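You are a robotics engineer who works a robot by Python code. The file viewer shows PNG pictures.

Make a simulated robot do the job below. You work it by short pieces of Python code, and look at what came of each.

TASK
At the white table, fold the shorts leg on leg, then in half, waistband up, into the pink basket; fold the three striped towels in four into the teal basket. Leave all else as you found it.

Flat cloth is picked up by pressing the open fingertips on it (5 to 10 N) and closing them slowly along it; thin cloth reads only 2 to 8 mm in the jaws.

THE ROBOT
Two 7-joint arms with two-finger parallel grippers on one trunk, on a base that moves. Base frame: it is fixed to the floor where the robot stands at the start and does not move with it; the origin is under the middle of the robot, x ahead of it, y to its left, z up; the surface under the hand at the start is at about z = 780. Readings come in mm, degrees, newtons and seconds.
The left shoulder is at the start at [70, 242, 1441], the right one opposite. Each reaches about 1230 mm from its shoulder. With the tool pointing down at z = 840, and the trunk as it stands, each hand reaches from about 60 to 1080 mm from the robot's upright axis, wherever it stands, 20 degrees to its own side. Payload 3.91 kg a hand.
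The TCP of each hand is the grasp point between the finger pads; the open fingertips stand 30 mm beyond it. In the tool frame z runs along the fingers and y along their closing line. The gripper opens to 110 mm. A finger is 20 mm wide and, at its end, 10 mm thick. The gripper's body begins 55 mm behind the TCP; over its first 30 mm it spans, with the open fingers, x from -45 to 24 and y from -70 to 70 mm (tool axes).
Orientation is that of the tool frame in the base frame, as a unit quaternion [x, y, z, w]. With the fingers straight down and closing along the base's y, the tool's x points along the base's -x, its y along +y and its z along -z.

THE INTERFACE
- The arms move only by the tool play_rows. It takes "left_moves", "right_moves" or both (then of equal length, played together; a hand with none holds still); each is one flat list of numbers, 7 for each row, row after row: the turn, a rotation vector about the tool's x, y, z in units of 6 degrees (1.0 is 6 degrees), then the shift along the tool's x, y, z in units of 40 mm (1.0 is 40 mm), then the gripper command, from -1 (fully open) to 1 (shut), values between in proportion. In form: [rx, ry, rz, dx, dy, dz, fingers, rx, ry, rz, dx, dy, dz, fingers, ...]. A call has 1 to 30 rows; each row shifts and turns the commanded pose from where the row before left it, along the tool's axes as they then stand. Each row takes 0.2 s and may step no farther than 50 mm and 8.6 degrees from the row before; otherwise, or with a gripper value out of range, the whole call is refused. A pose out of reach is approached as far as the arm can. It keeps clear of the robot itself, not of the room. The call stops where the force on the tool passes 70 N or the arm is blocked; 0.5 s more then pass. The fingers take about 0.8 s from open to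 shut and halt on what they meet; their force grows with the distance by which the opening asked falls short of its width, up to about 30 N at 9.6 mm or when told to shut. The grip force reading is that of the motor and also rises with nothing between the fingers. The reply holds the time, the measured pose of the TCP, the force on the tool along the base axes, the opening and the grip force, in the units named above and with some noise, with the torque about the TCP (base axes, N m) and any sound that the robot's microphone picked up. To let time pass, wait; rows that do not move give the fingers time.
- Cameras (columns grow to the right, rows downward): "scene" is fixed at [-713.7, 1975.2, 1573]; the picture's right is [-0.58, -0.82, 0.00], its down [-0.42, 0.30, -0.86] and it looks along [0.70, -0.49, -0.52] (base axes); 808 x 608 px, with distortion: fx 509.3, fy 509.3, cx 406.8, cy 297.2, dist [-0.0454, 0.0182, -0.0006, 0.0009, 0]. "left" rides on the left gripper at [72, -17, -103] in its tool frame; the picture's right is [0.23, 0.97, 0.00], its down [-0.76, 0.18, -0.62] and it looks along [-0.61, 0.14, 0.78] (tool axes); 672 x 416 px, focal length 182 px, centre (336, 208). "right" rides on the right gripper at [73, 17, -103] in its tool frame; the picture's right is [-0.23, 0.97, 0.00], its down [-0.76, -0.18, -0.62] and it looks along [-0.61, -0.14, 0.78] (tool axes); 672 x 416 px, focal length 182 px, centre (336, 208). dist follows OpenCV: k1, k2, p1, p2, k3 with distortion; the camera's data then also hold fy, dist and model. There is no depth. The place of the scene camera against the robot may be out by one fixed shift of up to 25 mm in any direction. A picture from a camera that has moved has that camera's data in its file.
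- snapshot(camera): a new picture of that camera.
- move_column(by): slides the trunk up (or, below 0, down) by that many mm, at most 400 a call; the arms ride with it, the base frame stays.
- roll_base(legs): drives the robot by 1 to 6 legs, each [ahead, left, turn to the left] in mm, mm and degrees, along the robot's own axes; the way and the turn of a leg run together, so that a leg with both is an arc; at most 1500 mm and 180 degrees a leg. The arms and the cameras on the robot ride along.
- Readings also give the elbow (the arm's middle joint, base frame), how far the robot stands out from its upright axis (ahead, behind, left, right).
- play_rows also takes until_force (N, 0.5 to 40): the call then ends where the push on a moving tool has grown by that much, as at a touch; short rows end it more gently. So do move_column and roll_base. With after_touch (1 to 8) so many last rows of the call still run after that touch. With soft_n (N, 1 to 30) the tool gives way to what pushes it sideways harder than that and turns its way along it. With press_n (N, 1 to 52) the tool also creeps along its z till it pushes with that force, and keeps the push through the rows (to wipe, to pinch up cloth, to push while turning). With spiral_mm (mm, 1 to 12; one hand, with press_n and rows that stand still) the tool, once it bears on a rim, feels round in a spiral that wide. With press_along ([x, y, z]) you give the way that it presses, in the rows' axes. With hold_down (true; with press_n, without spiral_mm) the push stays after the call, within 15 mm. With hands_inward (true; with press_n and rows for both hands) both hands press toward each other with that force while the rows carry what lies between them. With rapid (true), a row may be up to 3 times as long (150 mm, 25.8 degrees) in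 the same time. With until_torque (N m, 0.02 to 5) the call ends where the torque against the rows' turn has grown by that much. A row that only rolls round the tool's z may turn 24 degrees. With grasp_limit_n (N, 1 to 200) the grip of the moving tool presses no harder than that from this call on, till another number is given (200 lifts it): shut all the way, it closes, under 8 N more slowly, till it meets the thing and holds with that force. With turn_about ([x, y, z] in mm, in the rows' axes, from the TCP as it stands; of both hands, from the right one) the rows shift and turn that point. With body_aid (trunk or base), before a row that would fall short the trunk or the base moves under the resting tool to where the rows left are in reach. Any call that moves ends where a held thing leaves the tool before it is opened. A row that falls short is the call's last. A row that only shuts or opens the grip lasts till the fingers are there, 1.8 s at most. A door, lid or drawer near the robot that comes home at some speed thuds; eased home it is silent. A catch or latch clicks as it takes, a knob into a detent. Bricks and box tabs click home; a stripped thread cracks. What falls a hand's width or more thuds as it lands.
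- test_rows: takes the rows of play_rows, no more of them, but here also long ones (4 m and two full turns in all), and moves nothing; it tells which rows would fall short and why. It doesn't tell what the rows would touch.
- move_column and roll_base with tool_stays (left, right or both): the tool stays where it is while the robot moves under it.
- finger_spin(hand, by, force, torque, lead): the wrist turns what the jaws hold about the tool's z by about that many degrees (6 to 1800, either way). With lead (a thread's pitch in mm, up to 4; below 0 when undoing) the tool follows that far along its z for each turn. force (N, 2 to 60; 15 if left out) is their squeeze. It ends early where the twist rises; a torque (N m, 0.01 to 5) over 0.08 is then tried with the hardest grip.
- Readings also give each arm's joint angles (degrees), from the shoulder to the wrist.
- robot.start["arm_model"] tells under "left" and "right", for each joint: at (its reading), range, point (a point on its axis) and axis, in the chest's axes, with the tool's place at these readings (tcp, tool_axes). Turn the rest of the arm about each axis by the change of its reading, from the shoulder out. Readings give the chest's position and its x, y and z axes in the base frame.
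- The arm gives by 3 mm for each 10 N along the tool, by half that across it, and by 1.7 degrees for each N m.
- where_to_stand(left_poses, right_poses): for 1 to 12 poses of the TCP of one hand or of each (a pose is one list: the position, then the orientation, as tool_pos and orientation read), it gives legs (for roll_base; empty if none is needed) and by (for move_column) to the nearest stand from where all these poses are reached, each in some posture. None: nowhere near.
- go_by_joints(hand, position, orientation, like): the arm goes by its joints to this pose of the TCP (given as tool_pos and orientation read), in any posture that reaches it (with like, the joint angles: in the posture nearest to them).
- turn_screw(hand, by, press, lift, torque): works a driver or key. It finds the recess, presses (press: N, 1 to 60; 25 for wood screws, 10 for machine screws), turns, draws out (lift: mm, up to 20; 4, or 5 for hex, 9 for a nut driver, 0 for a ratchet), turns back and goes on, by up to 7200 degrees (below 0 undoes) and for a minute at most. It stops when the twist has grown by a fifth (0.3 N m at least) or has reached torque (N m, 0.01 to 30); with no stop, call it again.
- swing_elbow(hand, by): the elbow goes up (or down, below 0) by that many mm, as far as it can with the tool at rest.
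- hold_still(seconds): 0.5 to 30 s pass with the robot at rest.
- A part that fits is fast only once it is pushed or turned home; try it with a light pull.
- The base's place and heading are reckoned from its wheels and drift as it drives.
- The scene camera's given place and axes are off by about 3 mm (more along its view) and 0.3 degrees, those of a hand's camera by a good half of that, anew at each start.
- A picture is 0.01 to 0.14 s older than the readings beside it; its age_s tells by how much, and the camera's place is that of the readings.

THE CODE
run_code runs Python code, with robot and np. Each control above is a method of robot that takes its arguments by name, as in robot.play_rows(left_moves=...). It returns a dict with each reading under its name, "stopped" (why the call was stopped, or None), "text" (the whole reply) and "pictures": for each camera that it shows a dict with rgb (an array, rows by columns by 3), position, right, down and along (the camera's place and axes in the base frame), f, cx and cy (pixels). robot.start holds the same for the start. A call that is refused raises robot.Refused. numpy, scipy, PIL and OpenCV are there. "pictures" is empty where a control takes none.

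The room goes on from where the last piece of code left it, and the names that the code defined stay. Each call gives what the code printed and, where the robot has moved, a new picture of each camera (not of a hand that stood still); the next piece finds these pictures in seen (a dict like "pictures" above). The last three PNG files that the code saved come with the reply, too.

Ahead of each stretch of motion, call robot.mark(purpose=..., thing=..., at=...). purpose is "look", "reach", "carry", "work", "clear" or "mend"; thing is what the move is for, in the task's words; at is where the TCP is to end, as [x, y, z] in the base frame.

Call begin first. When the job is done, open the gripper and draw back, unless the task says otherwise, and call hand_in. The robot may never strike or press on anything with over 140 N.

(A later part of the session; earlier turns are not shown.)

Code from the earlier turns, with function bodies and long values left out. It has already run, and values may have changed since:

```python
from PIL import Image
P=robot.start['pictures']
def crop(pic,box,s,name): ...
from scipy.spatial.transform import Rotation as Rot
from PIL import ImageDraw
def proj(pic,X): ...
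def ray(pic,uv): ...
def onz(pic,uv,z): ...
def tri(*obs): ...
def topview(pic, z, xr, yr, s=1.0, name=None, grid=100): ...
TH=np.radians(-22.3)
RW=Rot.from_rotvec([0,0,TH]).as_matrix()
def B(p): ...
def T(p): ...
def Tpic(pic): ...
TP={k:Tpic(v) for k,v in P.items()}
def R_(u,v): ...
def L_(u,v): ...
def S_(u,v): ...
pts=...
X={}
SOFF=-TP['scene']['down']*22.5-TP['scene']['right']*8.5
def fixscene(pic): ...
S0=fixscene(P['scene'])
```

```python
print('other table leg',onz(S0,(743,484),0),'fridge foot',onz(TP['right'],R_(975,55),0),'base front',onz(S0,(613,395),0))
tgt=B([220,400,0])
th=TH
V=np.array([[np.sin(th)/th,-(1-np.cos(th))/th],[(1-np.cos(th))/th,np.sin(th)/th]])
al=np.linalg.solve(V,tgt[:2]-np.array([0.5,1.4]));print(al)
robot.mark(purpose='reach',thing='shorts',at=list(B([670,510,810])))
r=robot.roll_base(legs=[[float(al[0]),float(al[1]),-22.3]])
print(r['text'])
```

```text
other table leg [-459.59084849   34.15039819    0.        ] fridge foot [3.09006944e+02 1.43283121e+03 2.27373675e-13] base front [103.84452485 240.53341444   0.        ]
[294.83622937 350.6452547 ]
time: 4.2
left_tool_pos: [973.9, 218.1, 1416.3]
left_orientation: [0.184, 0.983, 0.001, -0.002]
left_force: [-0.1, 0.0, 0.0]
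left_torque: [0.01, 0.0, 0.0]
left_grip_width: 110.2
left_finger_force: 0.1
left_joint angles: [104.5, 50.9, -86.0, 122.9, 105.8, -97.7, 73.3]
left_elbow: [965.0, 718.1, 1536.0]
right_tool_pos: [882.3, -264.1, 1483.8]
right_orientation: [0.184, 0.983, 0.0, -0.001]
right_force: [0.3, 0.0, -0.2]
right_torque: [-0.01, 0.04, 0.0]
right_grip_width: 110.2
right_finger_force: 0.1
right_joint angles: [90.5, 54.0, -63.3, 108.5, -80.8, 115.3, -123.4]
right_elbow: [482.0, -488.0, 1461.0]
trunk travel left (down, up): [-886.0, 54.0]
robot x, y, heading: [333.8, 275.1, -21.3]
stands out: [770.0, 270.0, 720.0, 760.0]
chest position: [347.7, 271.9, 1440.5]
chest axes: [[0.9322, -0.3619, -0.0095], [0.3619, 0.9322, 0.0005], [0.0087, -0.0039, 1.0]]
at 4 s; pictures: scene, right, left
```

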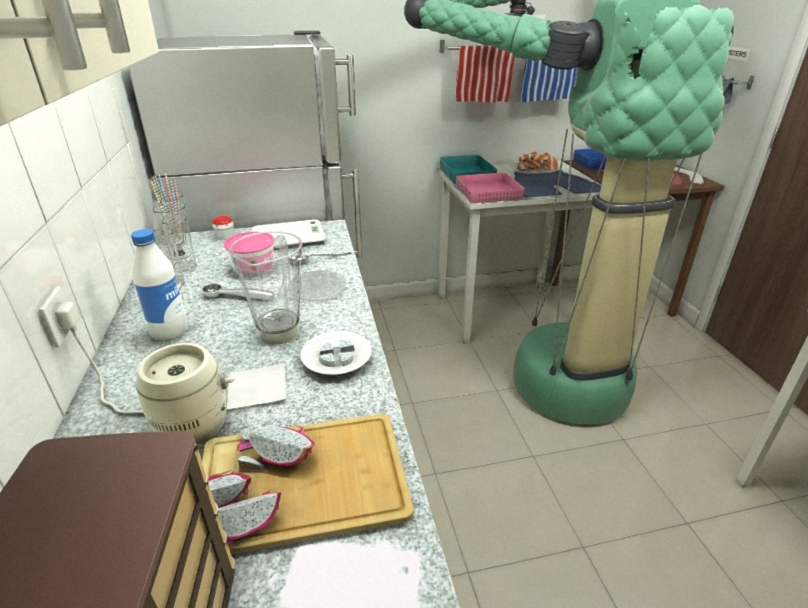

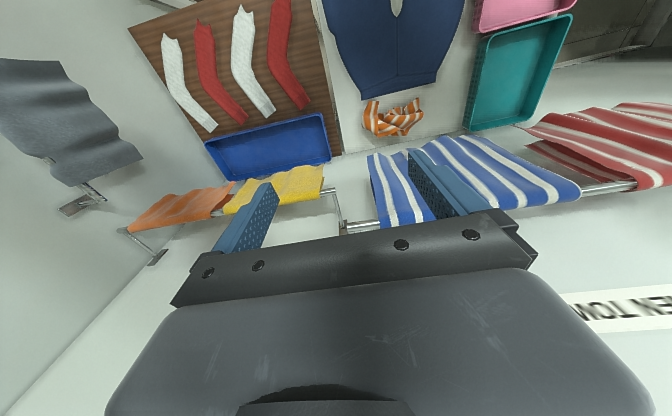

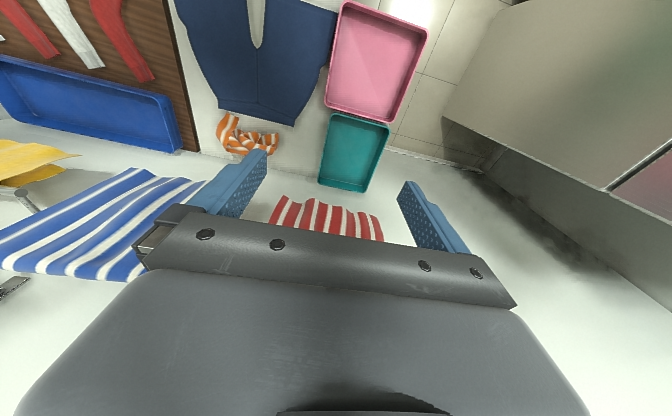

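```python
def cams(s=None):
    s=s or seen
    return {k:(fixscene(v) if k=='scene' else Tpic(v)) for k,v in s.items()}
C1=cams()
print(T([333.8,275.1,0]),[C1[k]['position'] for k in C1])
topview(C1['right'],780,(550,1250),(0,850),1.4,'a.png',50)
topview(C1['left'],780,(550,1250),(0,850),1.4,'b.png',50)
crop(seen['right'],(340,60,672,260),4,'c.png')
```

```text
[204.44661451 381.18765958   0.        ] [array([-1396.61624546,  1562.18658801,  1592.24875   ]), array([ 844.85886304,  106.01585518, 1587.        ]), array([ 745.35668317,  552.33983638, 1520.        ])]
at 4 s; pictures: a.png, b.png, c.png
```

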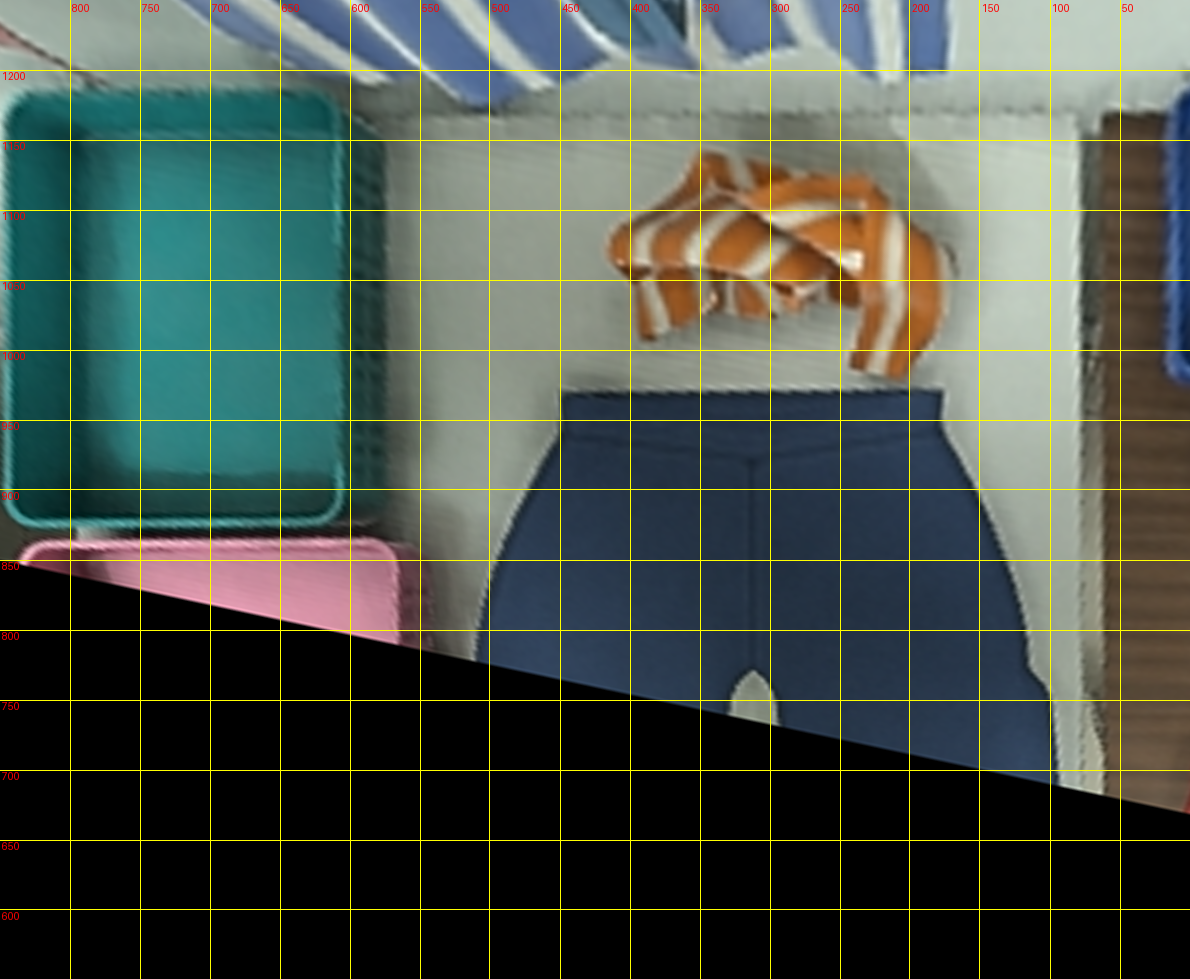

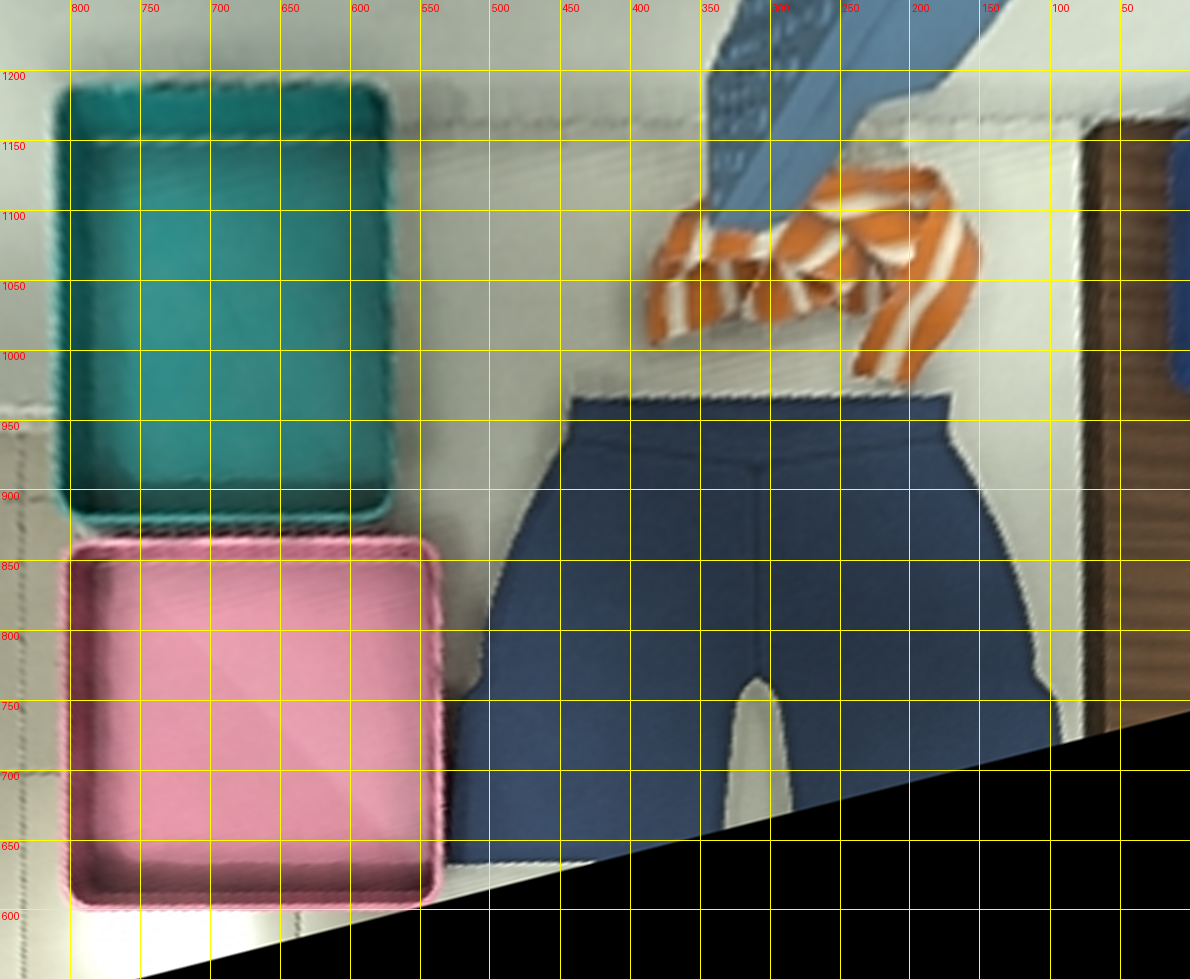

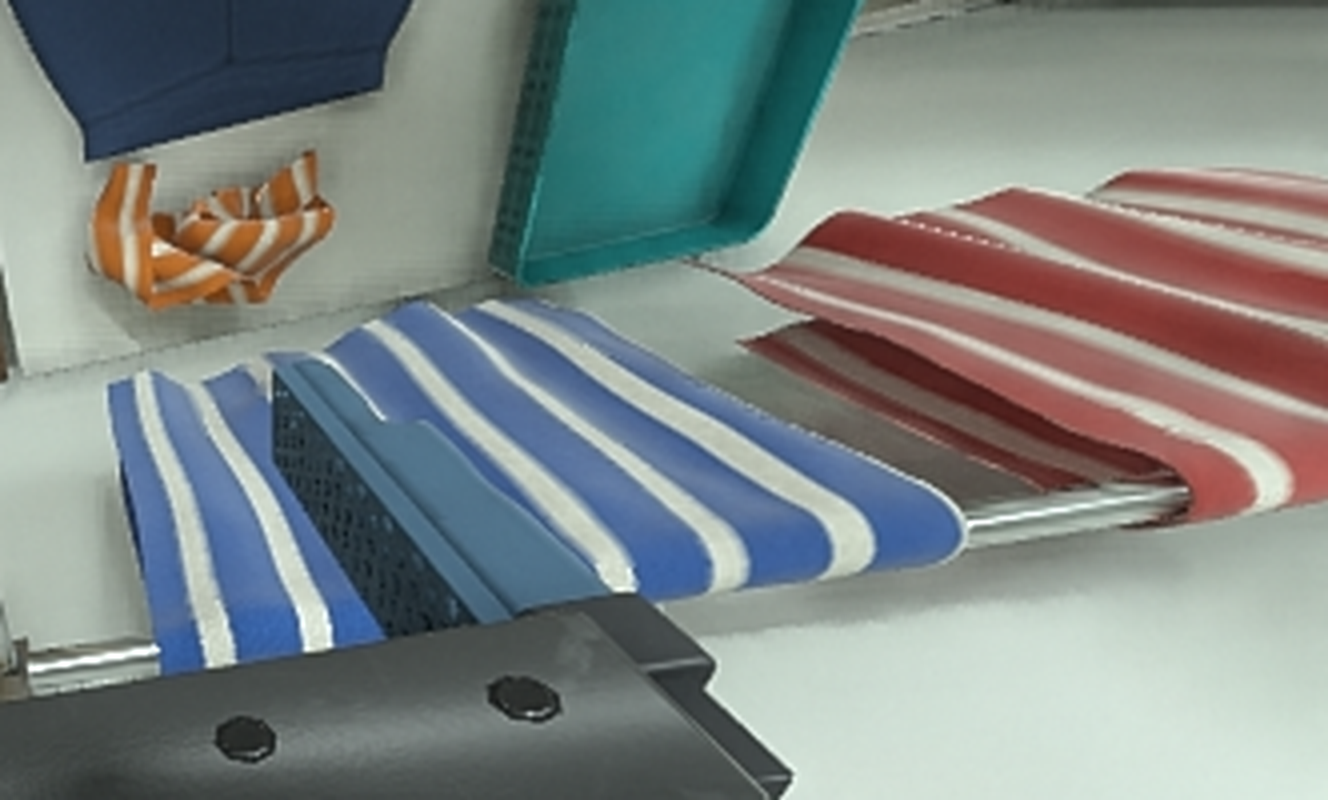

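```python
def cropg(pic,box,s,name,step=20):
    im=Image.fromarray(pic['rgb']).crop(box)
    im=im.resize((int(im.width*s),int(im.height*s)),Image.BICUBIC)
    d=ImageDraw.Draw(im)
    for x in range(int(np.ceil(box[0]/step))*step,box[2],step):
        X_=(x-box[0]+0.5)*s; d.line([(X_,0),(X_,8)],fill=(255,0,255)); d.text((X_+2,8),str(x),fill=(255,0,255))
        for y in range(int(np.ceil(box[1]/step))*step,box[3],step):
            Y_=(y-box[1]+0.5)*s; d.line([(X_-2,Y_),(X_+2,Y_)],fill=(255,0,255)); d.line([(X_,Y_-2),(X_,Y_+2)],fill=(255,0,255))
    for y in range(int(np.ceil(box[1]/step))*step,box[3],step):
        Y_=(y-box[1]+0.5)*s; d.text((2,Y_-5),str(y),fill=(255,0,255))
    im.save(name)
    return lambda u,v:(box[0]+u/s-0.5,box[1]+v/s-0.5)
fa=cropg(C1['left'],(100,0,440,260),4,'a.png')
topview(C1['right'],840,(550,1250),(400,850),1.4,'b.png',50)
topview(C1['left'],840,(550,1250),(400,850),1.4,'c.png',50)
```

```text
at 4 s; pictures: a.png, b.png, c.png
```

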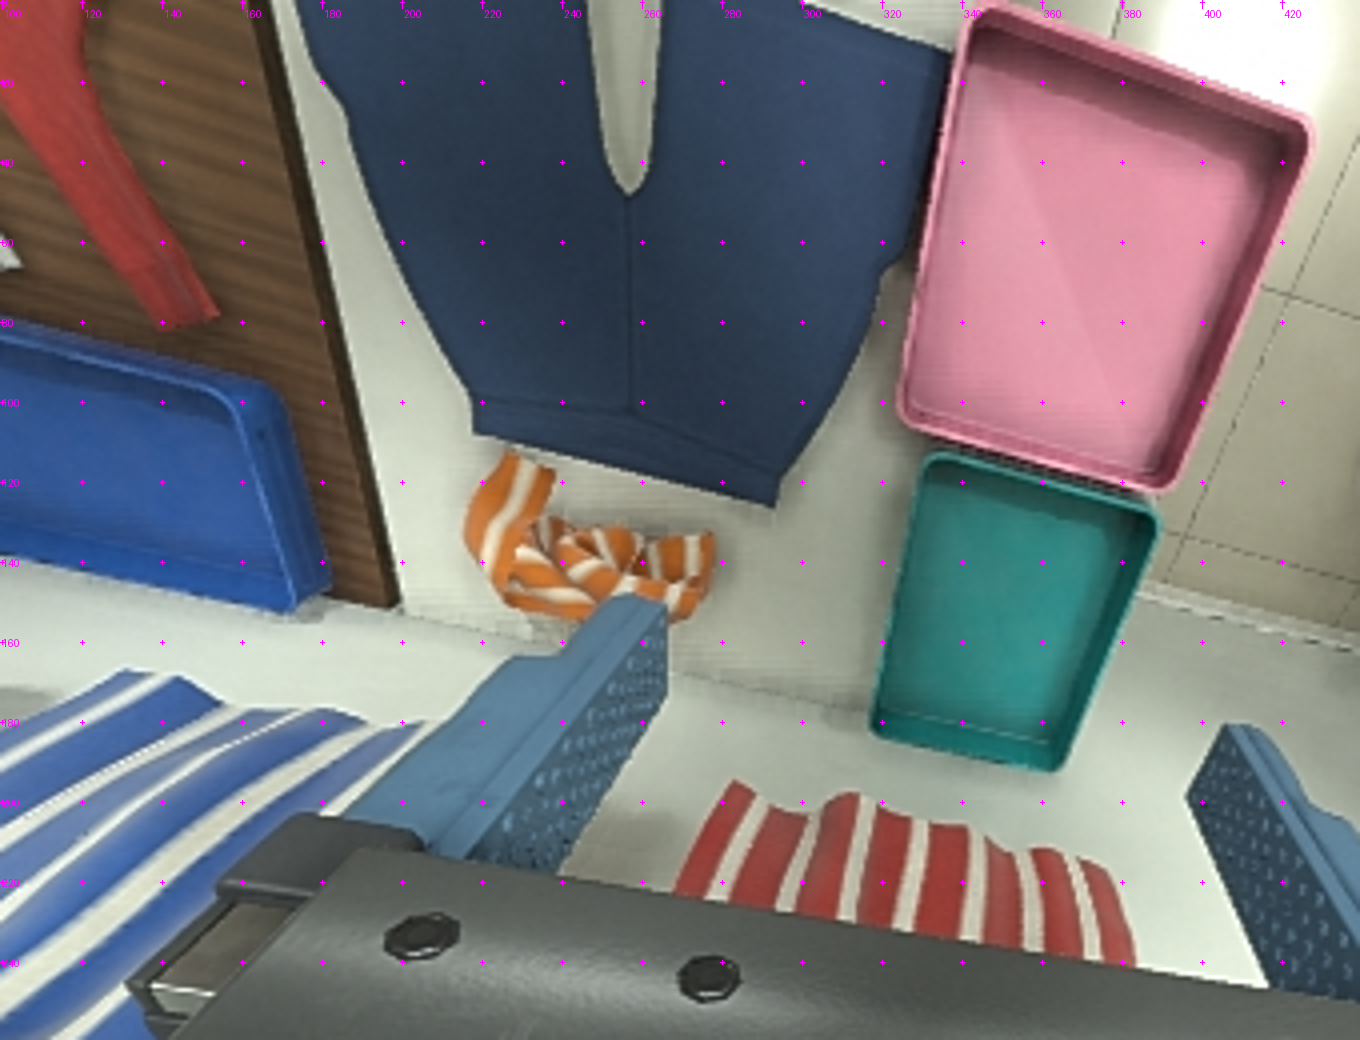

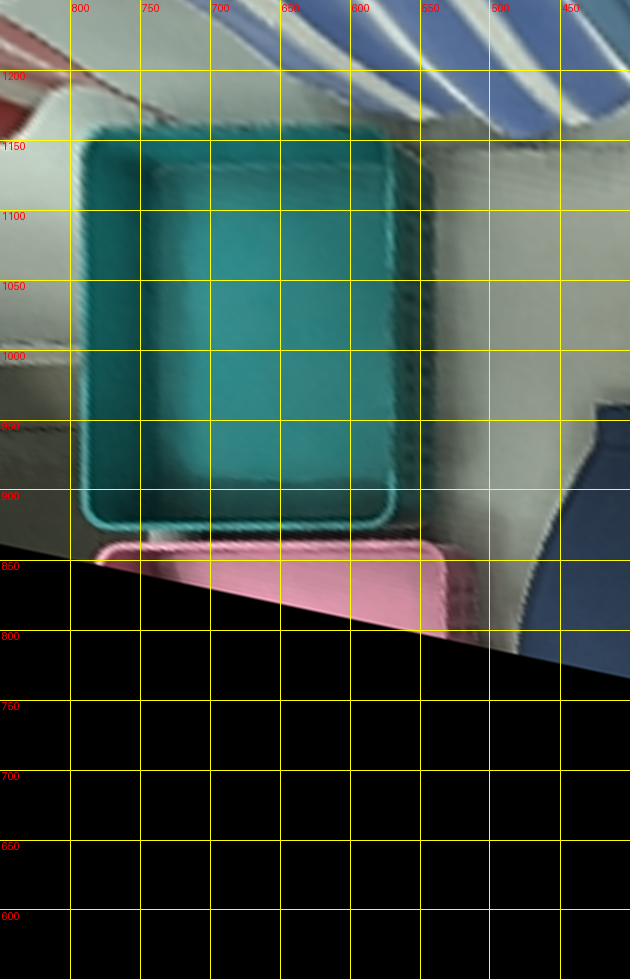

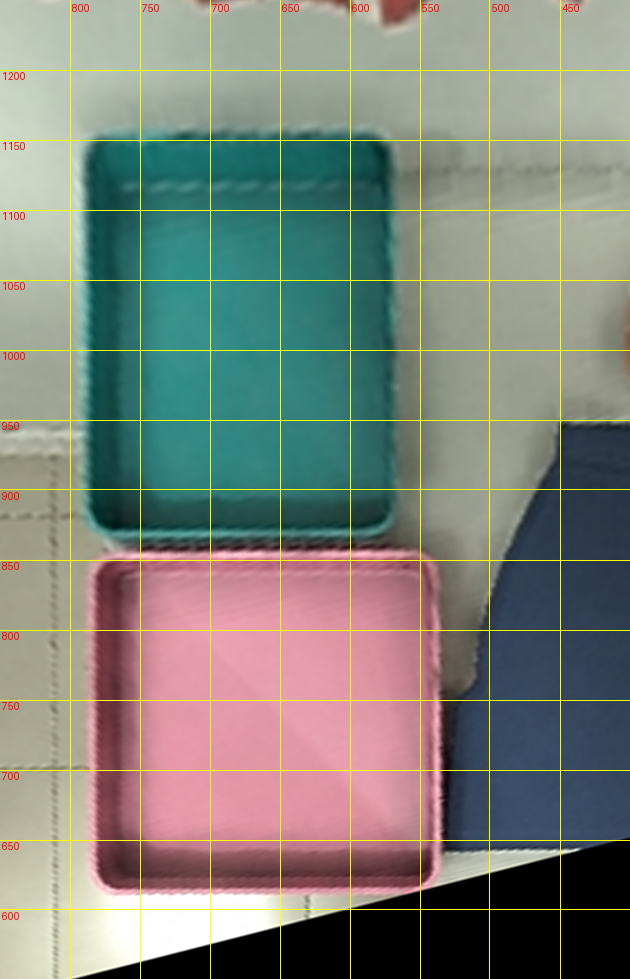

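```python
from scipy.interpolate import CubicSpline,PchipInterpolator
from scipy.spatial.transform import Slerp,RotationSpline
RWr=Rot.from_matrix(RW)
DOWN=Rot.from_matrix(np.diag([-1.,1,-1]))   # table frame: camera toward the robot, closing along v
def ori(yaw=0,lean_v=0,lean_u=0):
    # yaw about up, then hand body leans toward +v by lean_v, toward +u by lean_u (degrees)
    return Rot.from_rotvec([0,np.radians(lean_u),0])*Rot.from_rotvec([-np.radians(lean_v),0,0])*Rot.from_rotvec([0,0,np.radians(yaw)])*DOWN
LAST={'r':r}
GW={'left':110.,'right':110.}
def pose(h,rr=None):
    rr=rr or LAST['r']
    return T(rr[h+'_tool_pos']),RWr.inv()*Rot.from_quat(rr[h+'_orientation'])
def tip(h):
    p,R=pose(h);return p+R.apply([0,0,30])
def tcp(tipp,R): return np.asarray(tipp,float)-R.apply([0,0,30])
def g_(w): return float(np.clip(1-2*w/110,-1,1))
def torows(p0,R0,seq):
    out=[]
    for p,R,w in seq:
        rv=np.degrees((R0.inv()*R).as_rotvec())/6; d=R0.inv().apply(np.asarray(p)-p0)/40
        out+=[float(x) for x in rv]+[float(x) for x in d]+[g_(w)]
        p0,R0=np.asarray(p,float),R
    return out
def path(h,keys,start=None,ease=True):
    # keys: (row index, fingertip position, orientation, opening); smooth through them
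    p0,R0,w0=start if start else (tip(h),pose(h)[1],GW[h])
    t=[0]+[k[0] for k in keys]
    Pp=np.array([p0]+[k[1] for k in keys],float)
    Rs=[R0]+[k[2] for k in keys]; W=[w0]+[k[3] for k in keys]
    n=int(round(t[-1])); ts=np.arange(1,n+1)
    def pch(Y):
        Y=np.asarray(Y,float)
        if ease: return PchipInterpolator([-1]+t+[t[-1]+1],np.concatenate([Y[:1],Y,Y[-1:]]))(ts)
        return PchipInterpolator(t,Y)(ts)
    Pi=pch(Pp); s=np.clip(pch(np.arange(len(t))),0,len(t)-1)
    Ri=Slerp(np.arange(len(t)),Rot.concatenate(Rs))(s); Wi=np.interp(ts,t,W)
    return [(tcp(Pi[i],Ri[i]),Ri[i],Wi[i]) for i in range(n)]
def endof(seq):
    p,R,w=seq[-1];return (p+R.apply([0,0,30]),R,w)
def mk(L=None,Rr=None):
    a={}
    if L is not None: a['left_moves']=torows(*pose('left'),L)
    if Rr is not None: a['right_moves']=torows(*pose('right'),Rr)
    return a
def stepmax(a):
    for k,v in a.items():
        m=np.array(v).reshape(-1,7);print(k,len(m),'rows; max step',(np.linalg.norm(m[:,3:6],axis=1).max()*40).round(1),'mm',(np.linalg.norm(m[:,:3],axis=1).max()*6).round(1),'deg')
def show(rr=None):
    rr=rr or LAST['r']
    print('t',rr['time'],'stopped:',rr['stopped'])
    for h in ['left','right']:
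        p,R=pose(h,rr)
        print(h,'tip',(p+R.apply([0,0,30])).round(1),'z',R.apply([0,0,1]).round(2),'y',R.apply([0,1,0]).round(2),'F',T(rr[h+'_force']).round(1),'w',rr[h+'_grip_width'],'gf',rr[h+'_finger_force'],'elbow',T(rr[h+'_elbow']).round(),'j',np.round(rr[h+'_joint angles']))
    extra=[l for l in rr['text'].split('\n') if not l.startswith(('left_','right_','time','robot x','stands out','chest axes','chest pos'))]
    print(extra)
def play(L=None,Rr=None,quiet=False,**kw):
    a=mk(L,Rr)
    rr=robot.play_rows(**a,**kw);LAST['r']=rr
    if L is not None: GW['left']=L[-1][2]
    if Rr is not None: GW['right']=Rr[-1][2]
    if not quiet or rr['stopped']: show(rr)
    return rr
def test(L=None,Rr=None):
    a=mk(L,Rr);stepmax(a);print(robot.test_rows(**a)['text'])
def mark(purpose,thing,tipp): robot.mark(purpose=purpose,thing=thing,at=[float(x) for x in B(np.asarray(tipp,float)+[0,0,30])])
show()
D=ori()
La=path('left',[(9,(860,500,1120),D,70),(18,(948,412,835),D,44)])
Ra=path('right',[(9,(700,250,1150),D,70),(18,(655,486,865),D,44)])
stepmax(mk(La,Ra))
Lt=[(tcp(p,R),R,44) for p,R in [((860,500,1120),D),((948,412,782),D),((948,310,880),ori(lean_v=-15)),((948,225,795),ori(lean_v=-35))]]
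Rt=[(tcp(p,R),R,44) for p,R in [((700,250,1150),D),((655,486,782),D),((655,310,945),ori(lean_v=-15)),((655,150,795),ori(lean_v=-35))]]
test(Lt,Rt)
```

```text
t 4.2 stopped: None
left tip [ 818.2  571.4 1386.3] z [-0.  0. -1.] y [-0.02  1.    0.  ] F [-0.1 -0.   0. ] w 110.2 gf 0.1 elbow [ 620. 1031. 1536.] j [104.  51. -86. 123. 106. -98.  73.]
right tip [ 916.5   90.4 1453.8] z [-0. -0. -1.] y [-0.02  1.   -0.  ] F [ 0.3  0.1 -0.2] w 110.2 gf 0.1 elbow [ 631. -269. 1461.] j [  90.   54.  -63.  108.  -81.  115. -123.]
['trunk travel left (down, up): [-886.0, 54.0]']
left_moves 18 rows; max step 45.9 mm 0.2 deg
right_moves 18 rows; max step 60.3 mm 0.2 deg
left_moves 4 rows; max step 360.2 mm 20.0 deg
right_moves 4 rows; max step 439.5 mm 20.0 deg
every row is in reach
at 4 s; pictures: scene
```

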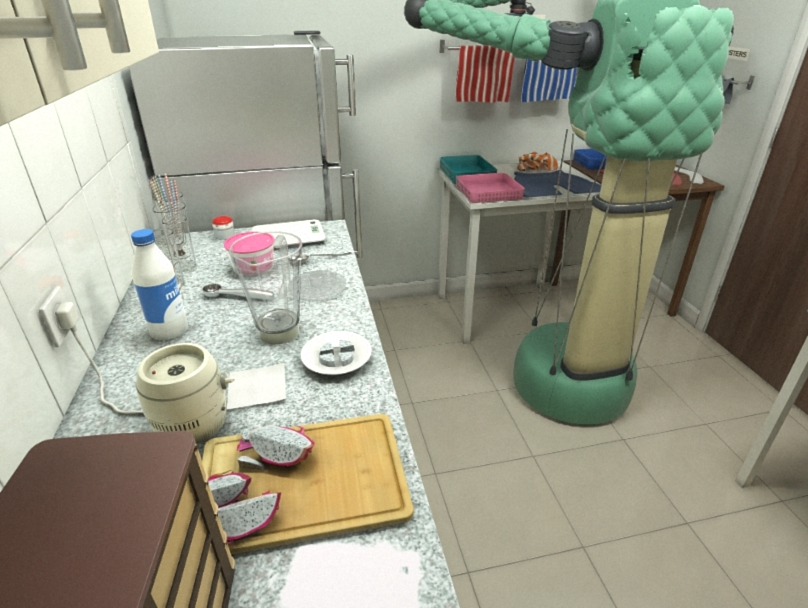

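```python
La=path('left',[(11,(850,510,1120),D,70),(23,(948,412,845),D,44)])
Ra=path('right',[(11,(700,250,1150),D,70),(23,(655,486,858),D,44)])
stepmax(mk(La,Ra))
mark('reach','shorts',(655,486,858))
r=play(La,Ra)
```

```text
left_moves 23 rows; max step 34.1 mm 0.1 deg
right_moves 23 rows; max step 49.5 mm 0.1 deg
t 9.9 stopped: None
left tip [945.9 413.3 846.3] z [-0. -0. -1.] y [-0.  1. -0.] F [-0.2 -0.2 -0.2] w 43.5 gf 0.0 elbow [ 741.  830. 1268.] j [  71.   25. -104.   90.   71.  -68.   70.]
right tip [653.  486.7 859.9] z [-0. -0. -1.] y [-0.  1. -0.] F [-0.   0.1  0.6] w 43.9 gf 0.1 elbow [ 724.   -0. 1167.] j [  59.   20. -103.  116. -127.   83.  -77.]
["left joints allow a turn about the tool's z of: [240.0, -110.0]", "right joints allow a turn about the tool's z of: [290.0, -120.0]", 'trunk travel left (down, up): [-886.0, 54.0]']
at 10 s; pictures: scene, right, left
```

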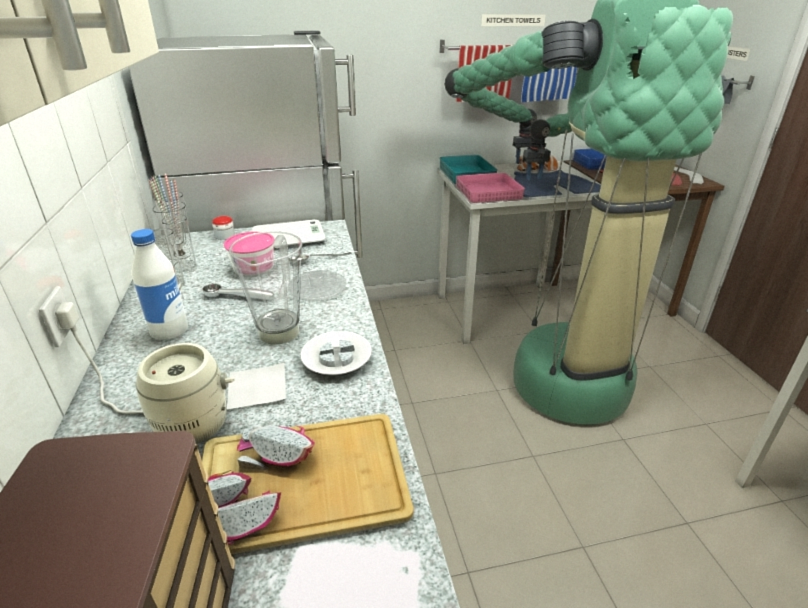

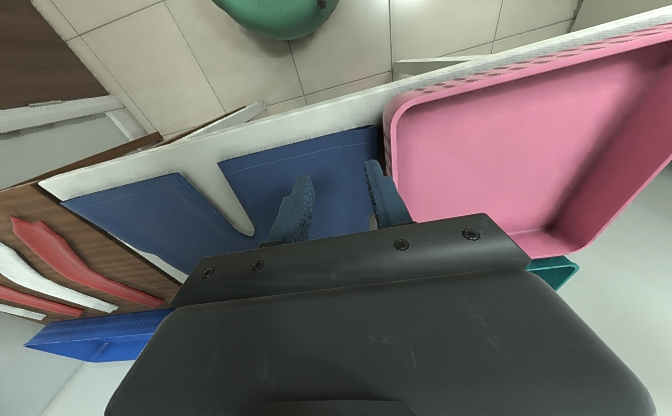

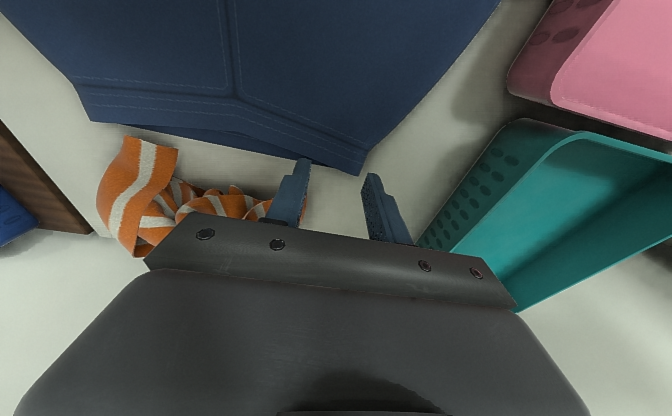

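```python
C2=cams()
topview(C2['right'],783,(580,880),(50,620),2.2,'a.png',50)
topview(C2['left'],783,(800,1200),(100,620),2.2,'b.png',50)
# finger outline check
p,R=pose('left')
im=Image.fromarray(C2['left']['rgb']).crop((240,130,440,260)).resize((1200,780),Image.BICUBIC);d=ImageDraw.Draw(im)
for s in (1,-1):
    for z in (30,10,-10,-30,-50):
        for y in (22,32,42):
            q=proj(C2['left'],p+R.apply([10,s*y,z]));x_,y_=(q[0]-240+.5)*6,(q[1]-130+.5)*6
            d.ellipse([x_-3,y_-3,x_+3,y_+3],fill=(255,0,0))
im.save('c.png')
for uv in [(388,120),(390,150),(395,180),(400,200)]: print(onz(C2['right'],uv,840).round(1))
```

```text
[624.  535.1 840. ]
[648.5 535.5 840. ]
[679.3 538.8 840. ]
[704.6 543.2 840. ]
at 10 s; pictures: a.png, b.png, c.png
```

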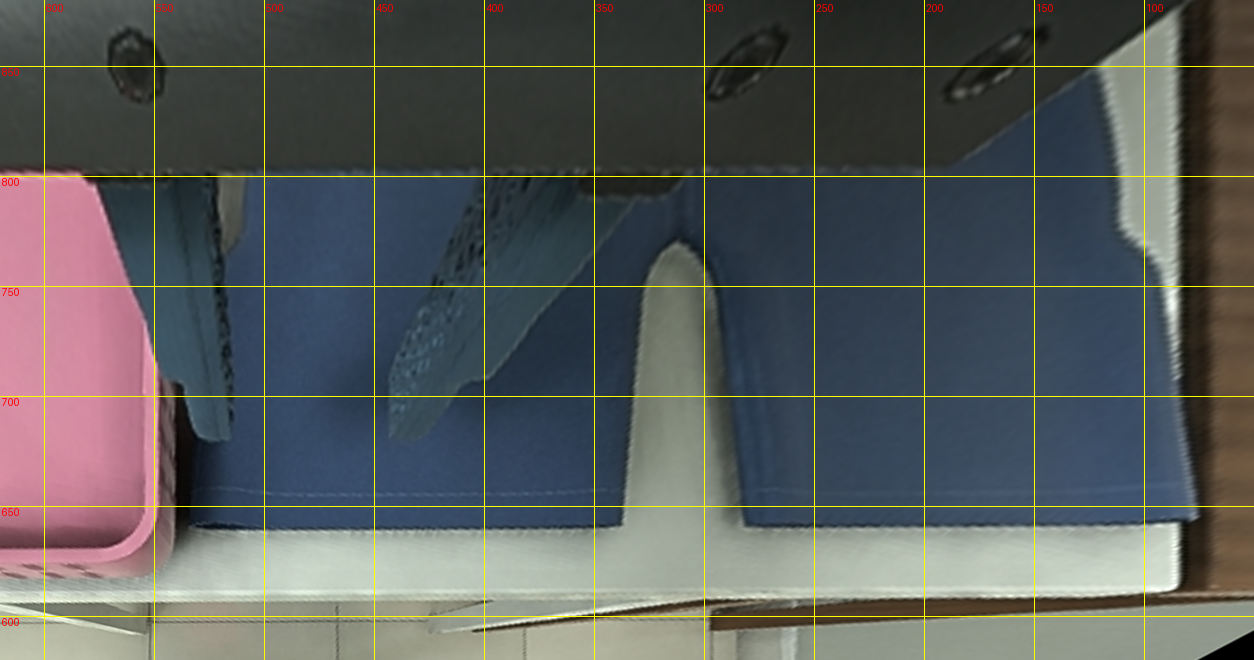

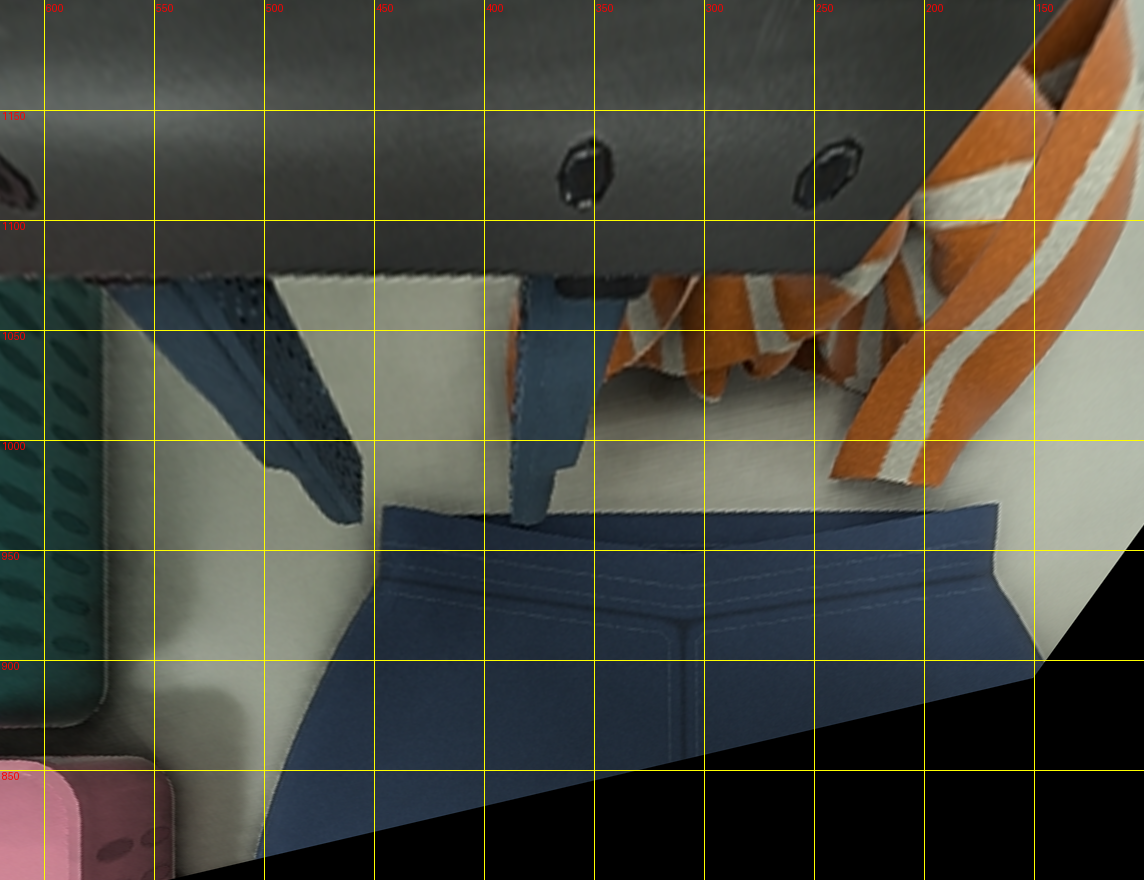

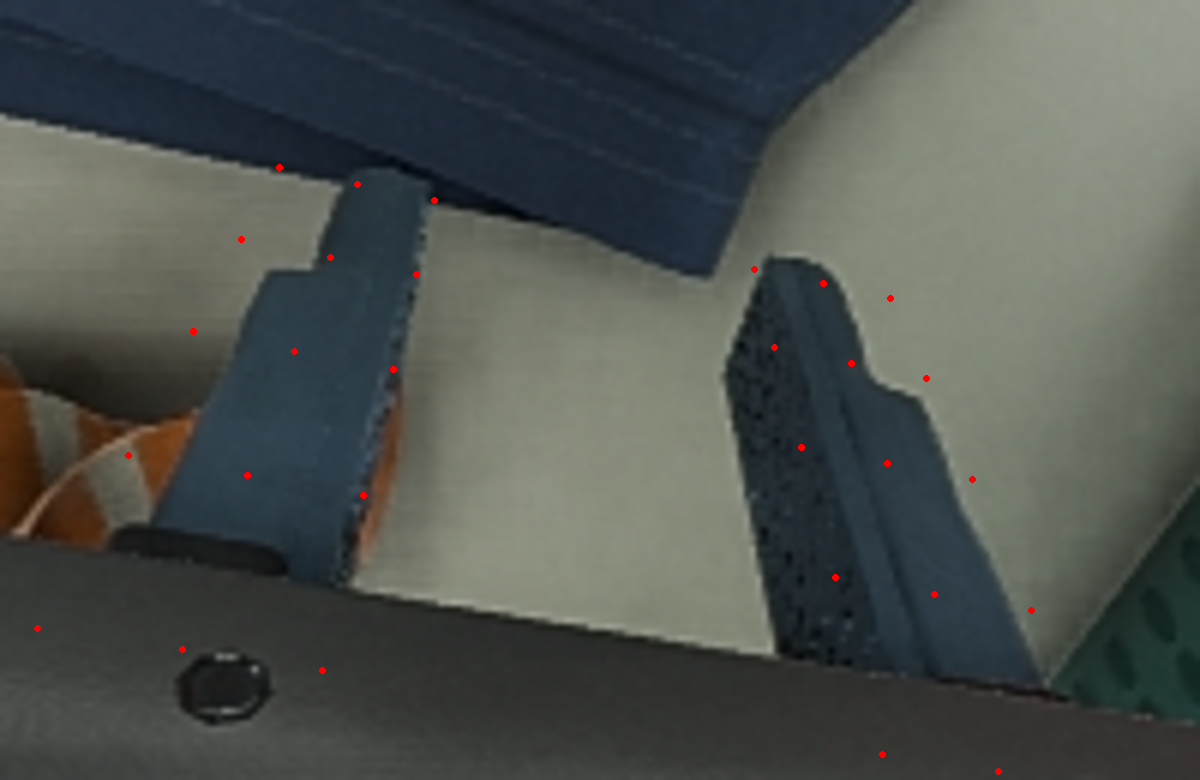

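```python
La=path('left',[(5,(948,413,793),D,44)])
Ra=path('right',[(5,(656,486,793),D,44)])
mark('reach','shorts',(656,486,783))
r=play(La,Ra)
def still(w,n): return [0,0,0,0,0,0,g_(w)]*n
r=robot.play_rows(left_moves=still(44,4),right_moves=still(44,4),press_n=7);LAST['r']=r;show()
```

```text
t 11.3 stopped: None
left tip [947.8 412.4 792.3] z [ 0. -0. -1.] y [-0.  1. -0.] F [-0.3  0.3  0.4] w 43.5 gf 0.1 elbow [ 737.  815. 1240.] j [  68.   23. -105.   85.   69.  -65.   68.]
right tip [656.1 486.6 792.4] z [-0.  0. -1.] y [-0.  1.  0.] F [-0.1 -0.3  0.5] w 43.9 gf 0.1 elbow [ 708.    4. 1141.] j [  56.   20. -106.  110. -131.   78.  -79.]
["left joints allow a turn about the tool's z of: [240.0, -110.0]", "right joints allow a turn about the tool's z of: [290.0, -120.0]", 'trunk travel left (down, up): [-886.0, 54.0]']
t 12.5 stopped: None
left tip [948.2 412.8 784.1] z [ 0. -0. -1.] y [-0.  1. -0.] F [-0.3 -0.4  1.2] w 43.5 gf 0.3 elbow [ 736.  813. 1235.] j [  67.   23. -105.   84.   69.  -65.   68.]
right tip [655.7 486.3 784.5] z [-0.  0. -1.] y [-0.  1.  0.] F [0.1 0.1 0.6] w 43.9 gf 0.1 elbow [ 706.    4. 1138.] j [  56.   19. -106.  109. -131.   78.  -80.]
["left joints allow a turn about the tool's z of: [240.0, -110.0]", "right joints allow a turn about the tool's z of: [290.0, -120.0]", 'trunk travel left (down, up): [-886.0, 54.0]']
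at 13 s; pictures: scene, right, left
```

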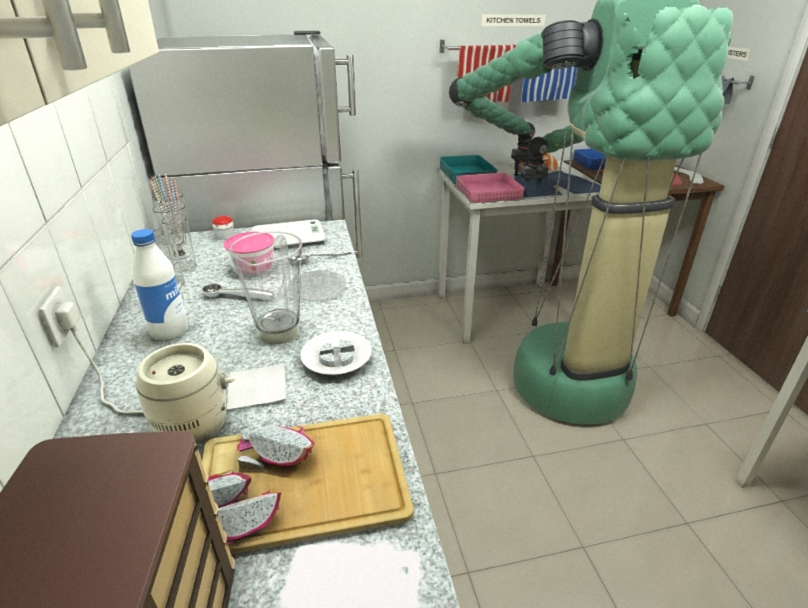

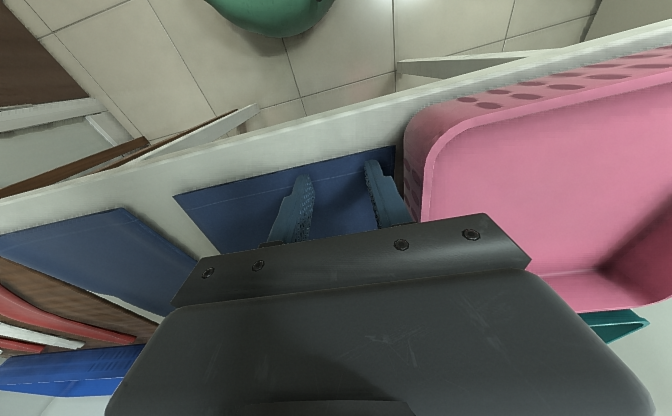

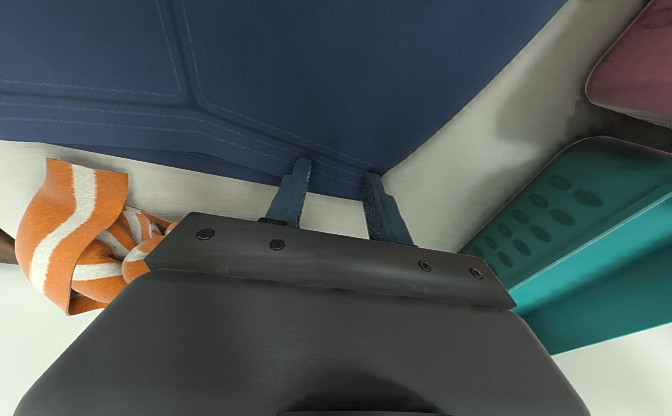

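```python
mark('work','shorts',(656,464,781))
r=robot.play_rows(left_moves=still(44,5),right_moves=still(44,5),press_n=7);LAST['r']=r;show()
def closerows(w,n,shift,pre=0):
    # shift: total mm along tool y during the closing
    out=still(w,pre)
    for i in range(n+1):
        out+=[0,0,0,0,(shift/n/40 if i>=1 else 0),0,g_(max(0,w*(1-(i+1)/n)))]
    return out+still(0,2)
if min(r['left_force'][2],r['right_force'][2])>4.5:
    r=robot.play_rows(left_moves=closerows(44,8,-20),right_moves=closerows(44,8,-20),press_n=7);LAST['r']=r;GW['left']=GW['right']=0;show()
```

```text
t 13.8 stopped: None
left tip [948.3 412.5 782.9] z [ 0. -0. -1.] y [-0.  1. -0.] F [-1.3  1.5  6.7] w 43.5 gf 0.1 elbow [ 735.  812. 1233.] j [  67.   23. -105.   84.   69.  -65.   68.]
right tip [656.1 486.4 782.6] z [-0.  0. -1.] y [-0.  1.  0.] F [-0.3 -1.5  7.5] w 43.5 gf 0.1 elbow [ 706.    5. 1137.] j [  55.   19. -106.  109. -131.   78.  -80.]
["left joints allow a turn about the tool's z of: [240.0, -110.0]", "right joints allow a turn about the tool's z of: [290.0, -120.0]", 'trunk travel left (down, up): [-886.0, 54.0]']
t 16.4 stopped: None
left tip [948.2 393.3 783.1] z [ 0.  0. -1.] y [-0.  1.  0.] F [-1.2  2.   6.4] w 6.8 gf 5.7 elbow [ 740.  795. 1229.] j [  67.   21. -105.   83.   69.  -66.   69.]
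right tip [656.9 467.2 782.6] z [ 0.    0.01 -1.  ] y [-0.    1.    0.01] F [1.6 1.9 8.1] w 8.8 gf 24.0 elbow [ 703.  -14. 1142.] j [  56.   22. -107.  110. -132.   77.  -80.]
["left joints allow a turn about the tool's z of: [240.0, -110.0]", "right joints allow a turn about the tool's z of: [290.0, -120.0]", 'trunk travel left (down, up): [-886.0, 54.0]']
at 16 s; pictures: scene, right, left
```

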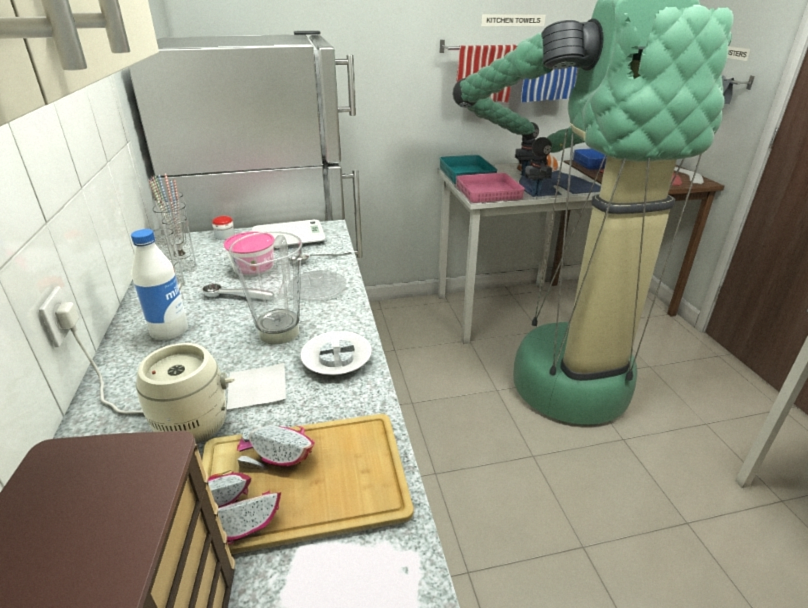

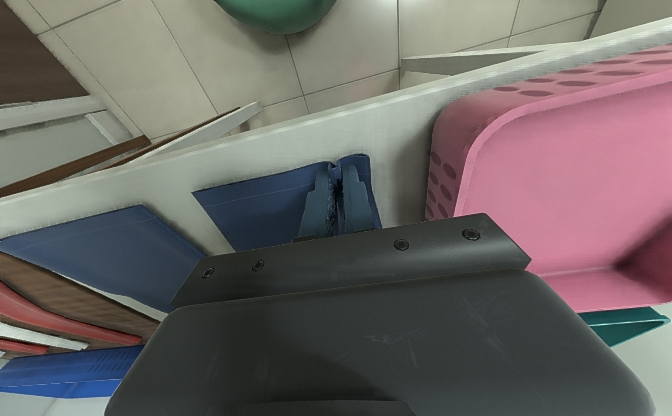

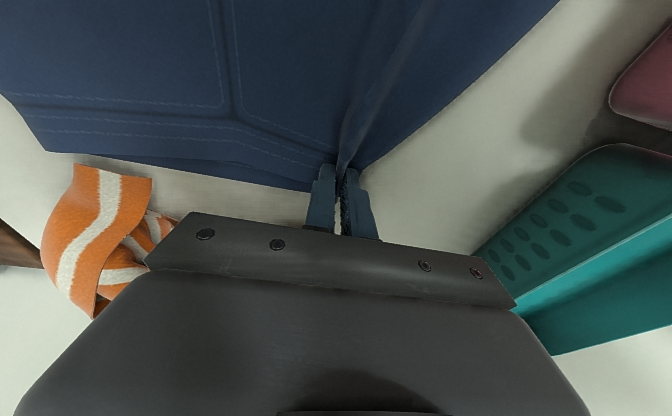

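```python
C3=cams()
def zoom2(name,box=(250,100,430,250),s=4,c=None):
    c=c or seen
    ims=[Image.fromarray(c[h]['rgb']).crop(box).resize(((box[2]-box[0])*s,(box[3]-box[1])*s),Image.BICUBIC) for h in ('left','right')]
    im=Image.new('RGB',(ims[0].width*2,ims[0].height));im.paste(ims[0],(0,0));im.paste(ims[1],(ims[0].width,0));im.save(name)
zoom2('a.png')
topview(C3['right'],785,(580,800),(150,600),2.4,'b.png',50)
topview(C3['left'],785,(800,1050),(100,600),2.4,'c.png',50)
rr=robot.snapshot(camera='left');print(rr['text'])
```

```text
taken
at 16 s; pictures: a.png, b.png, c.png
```

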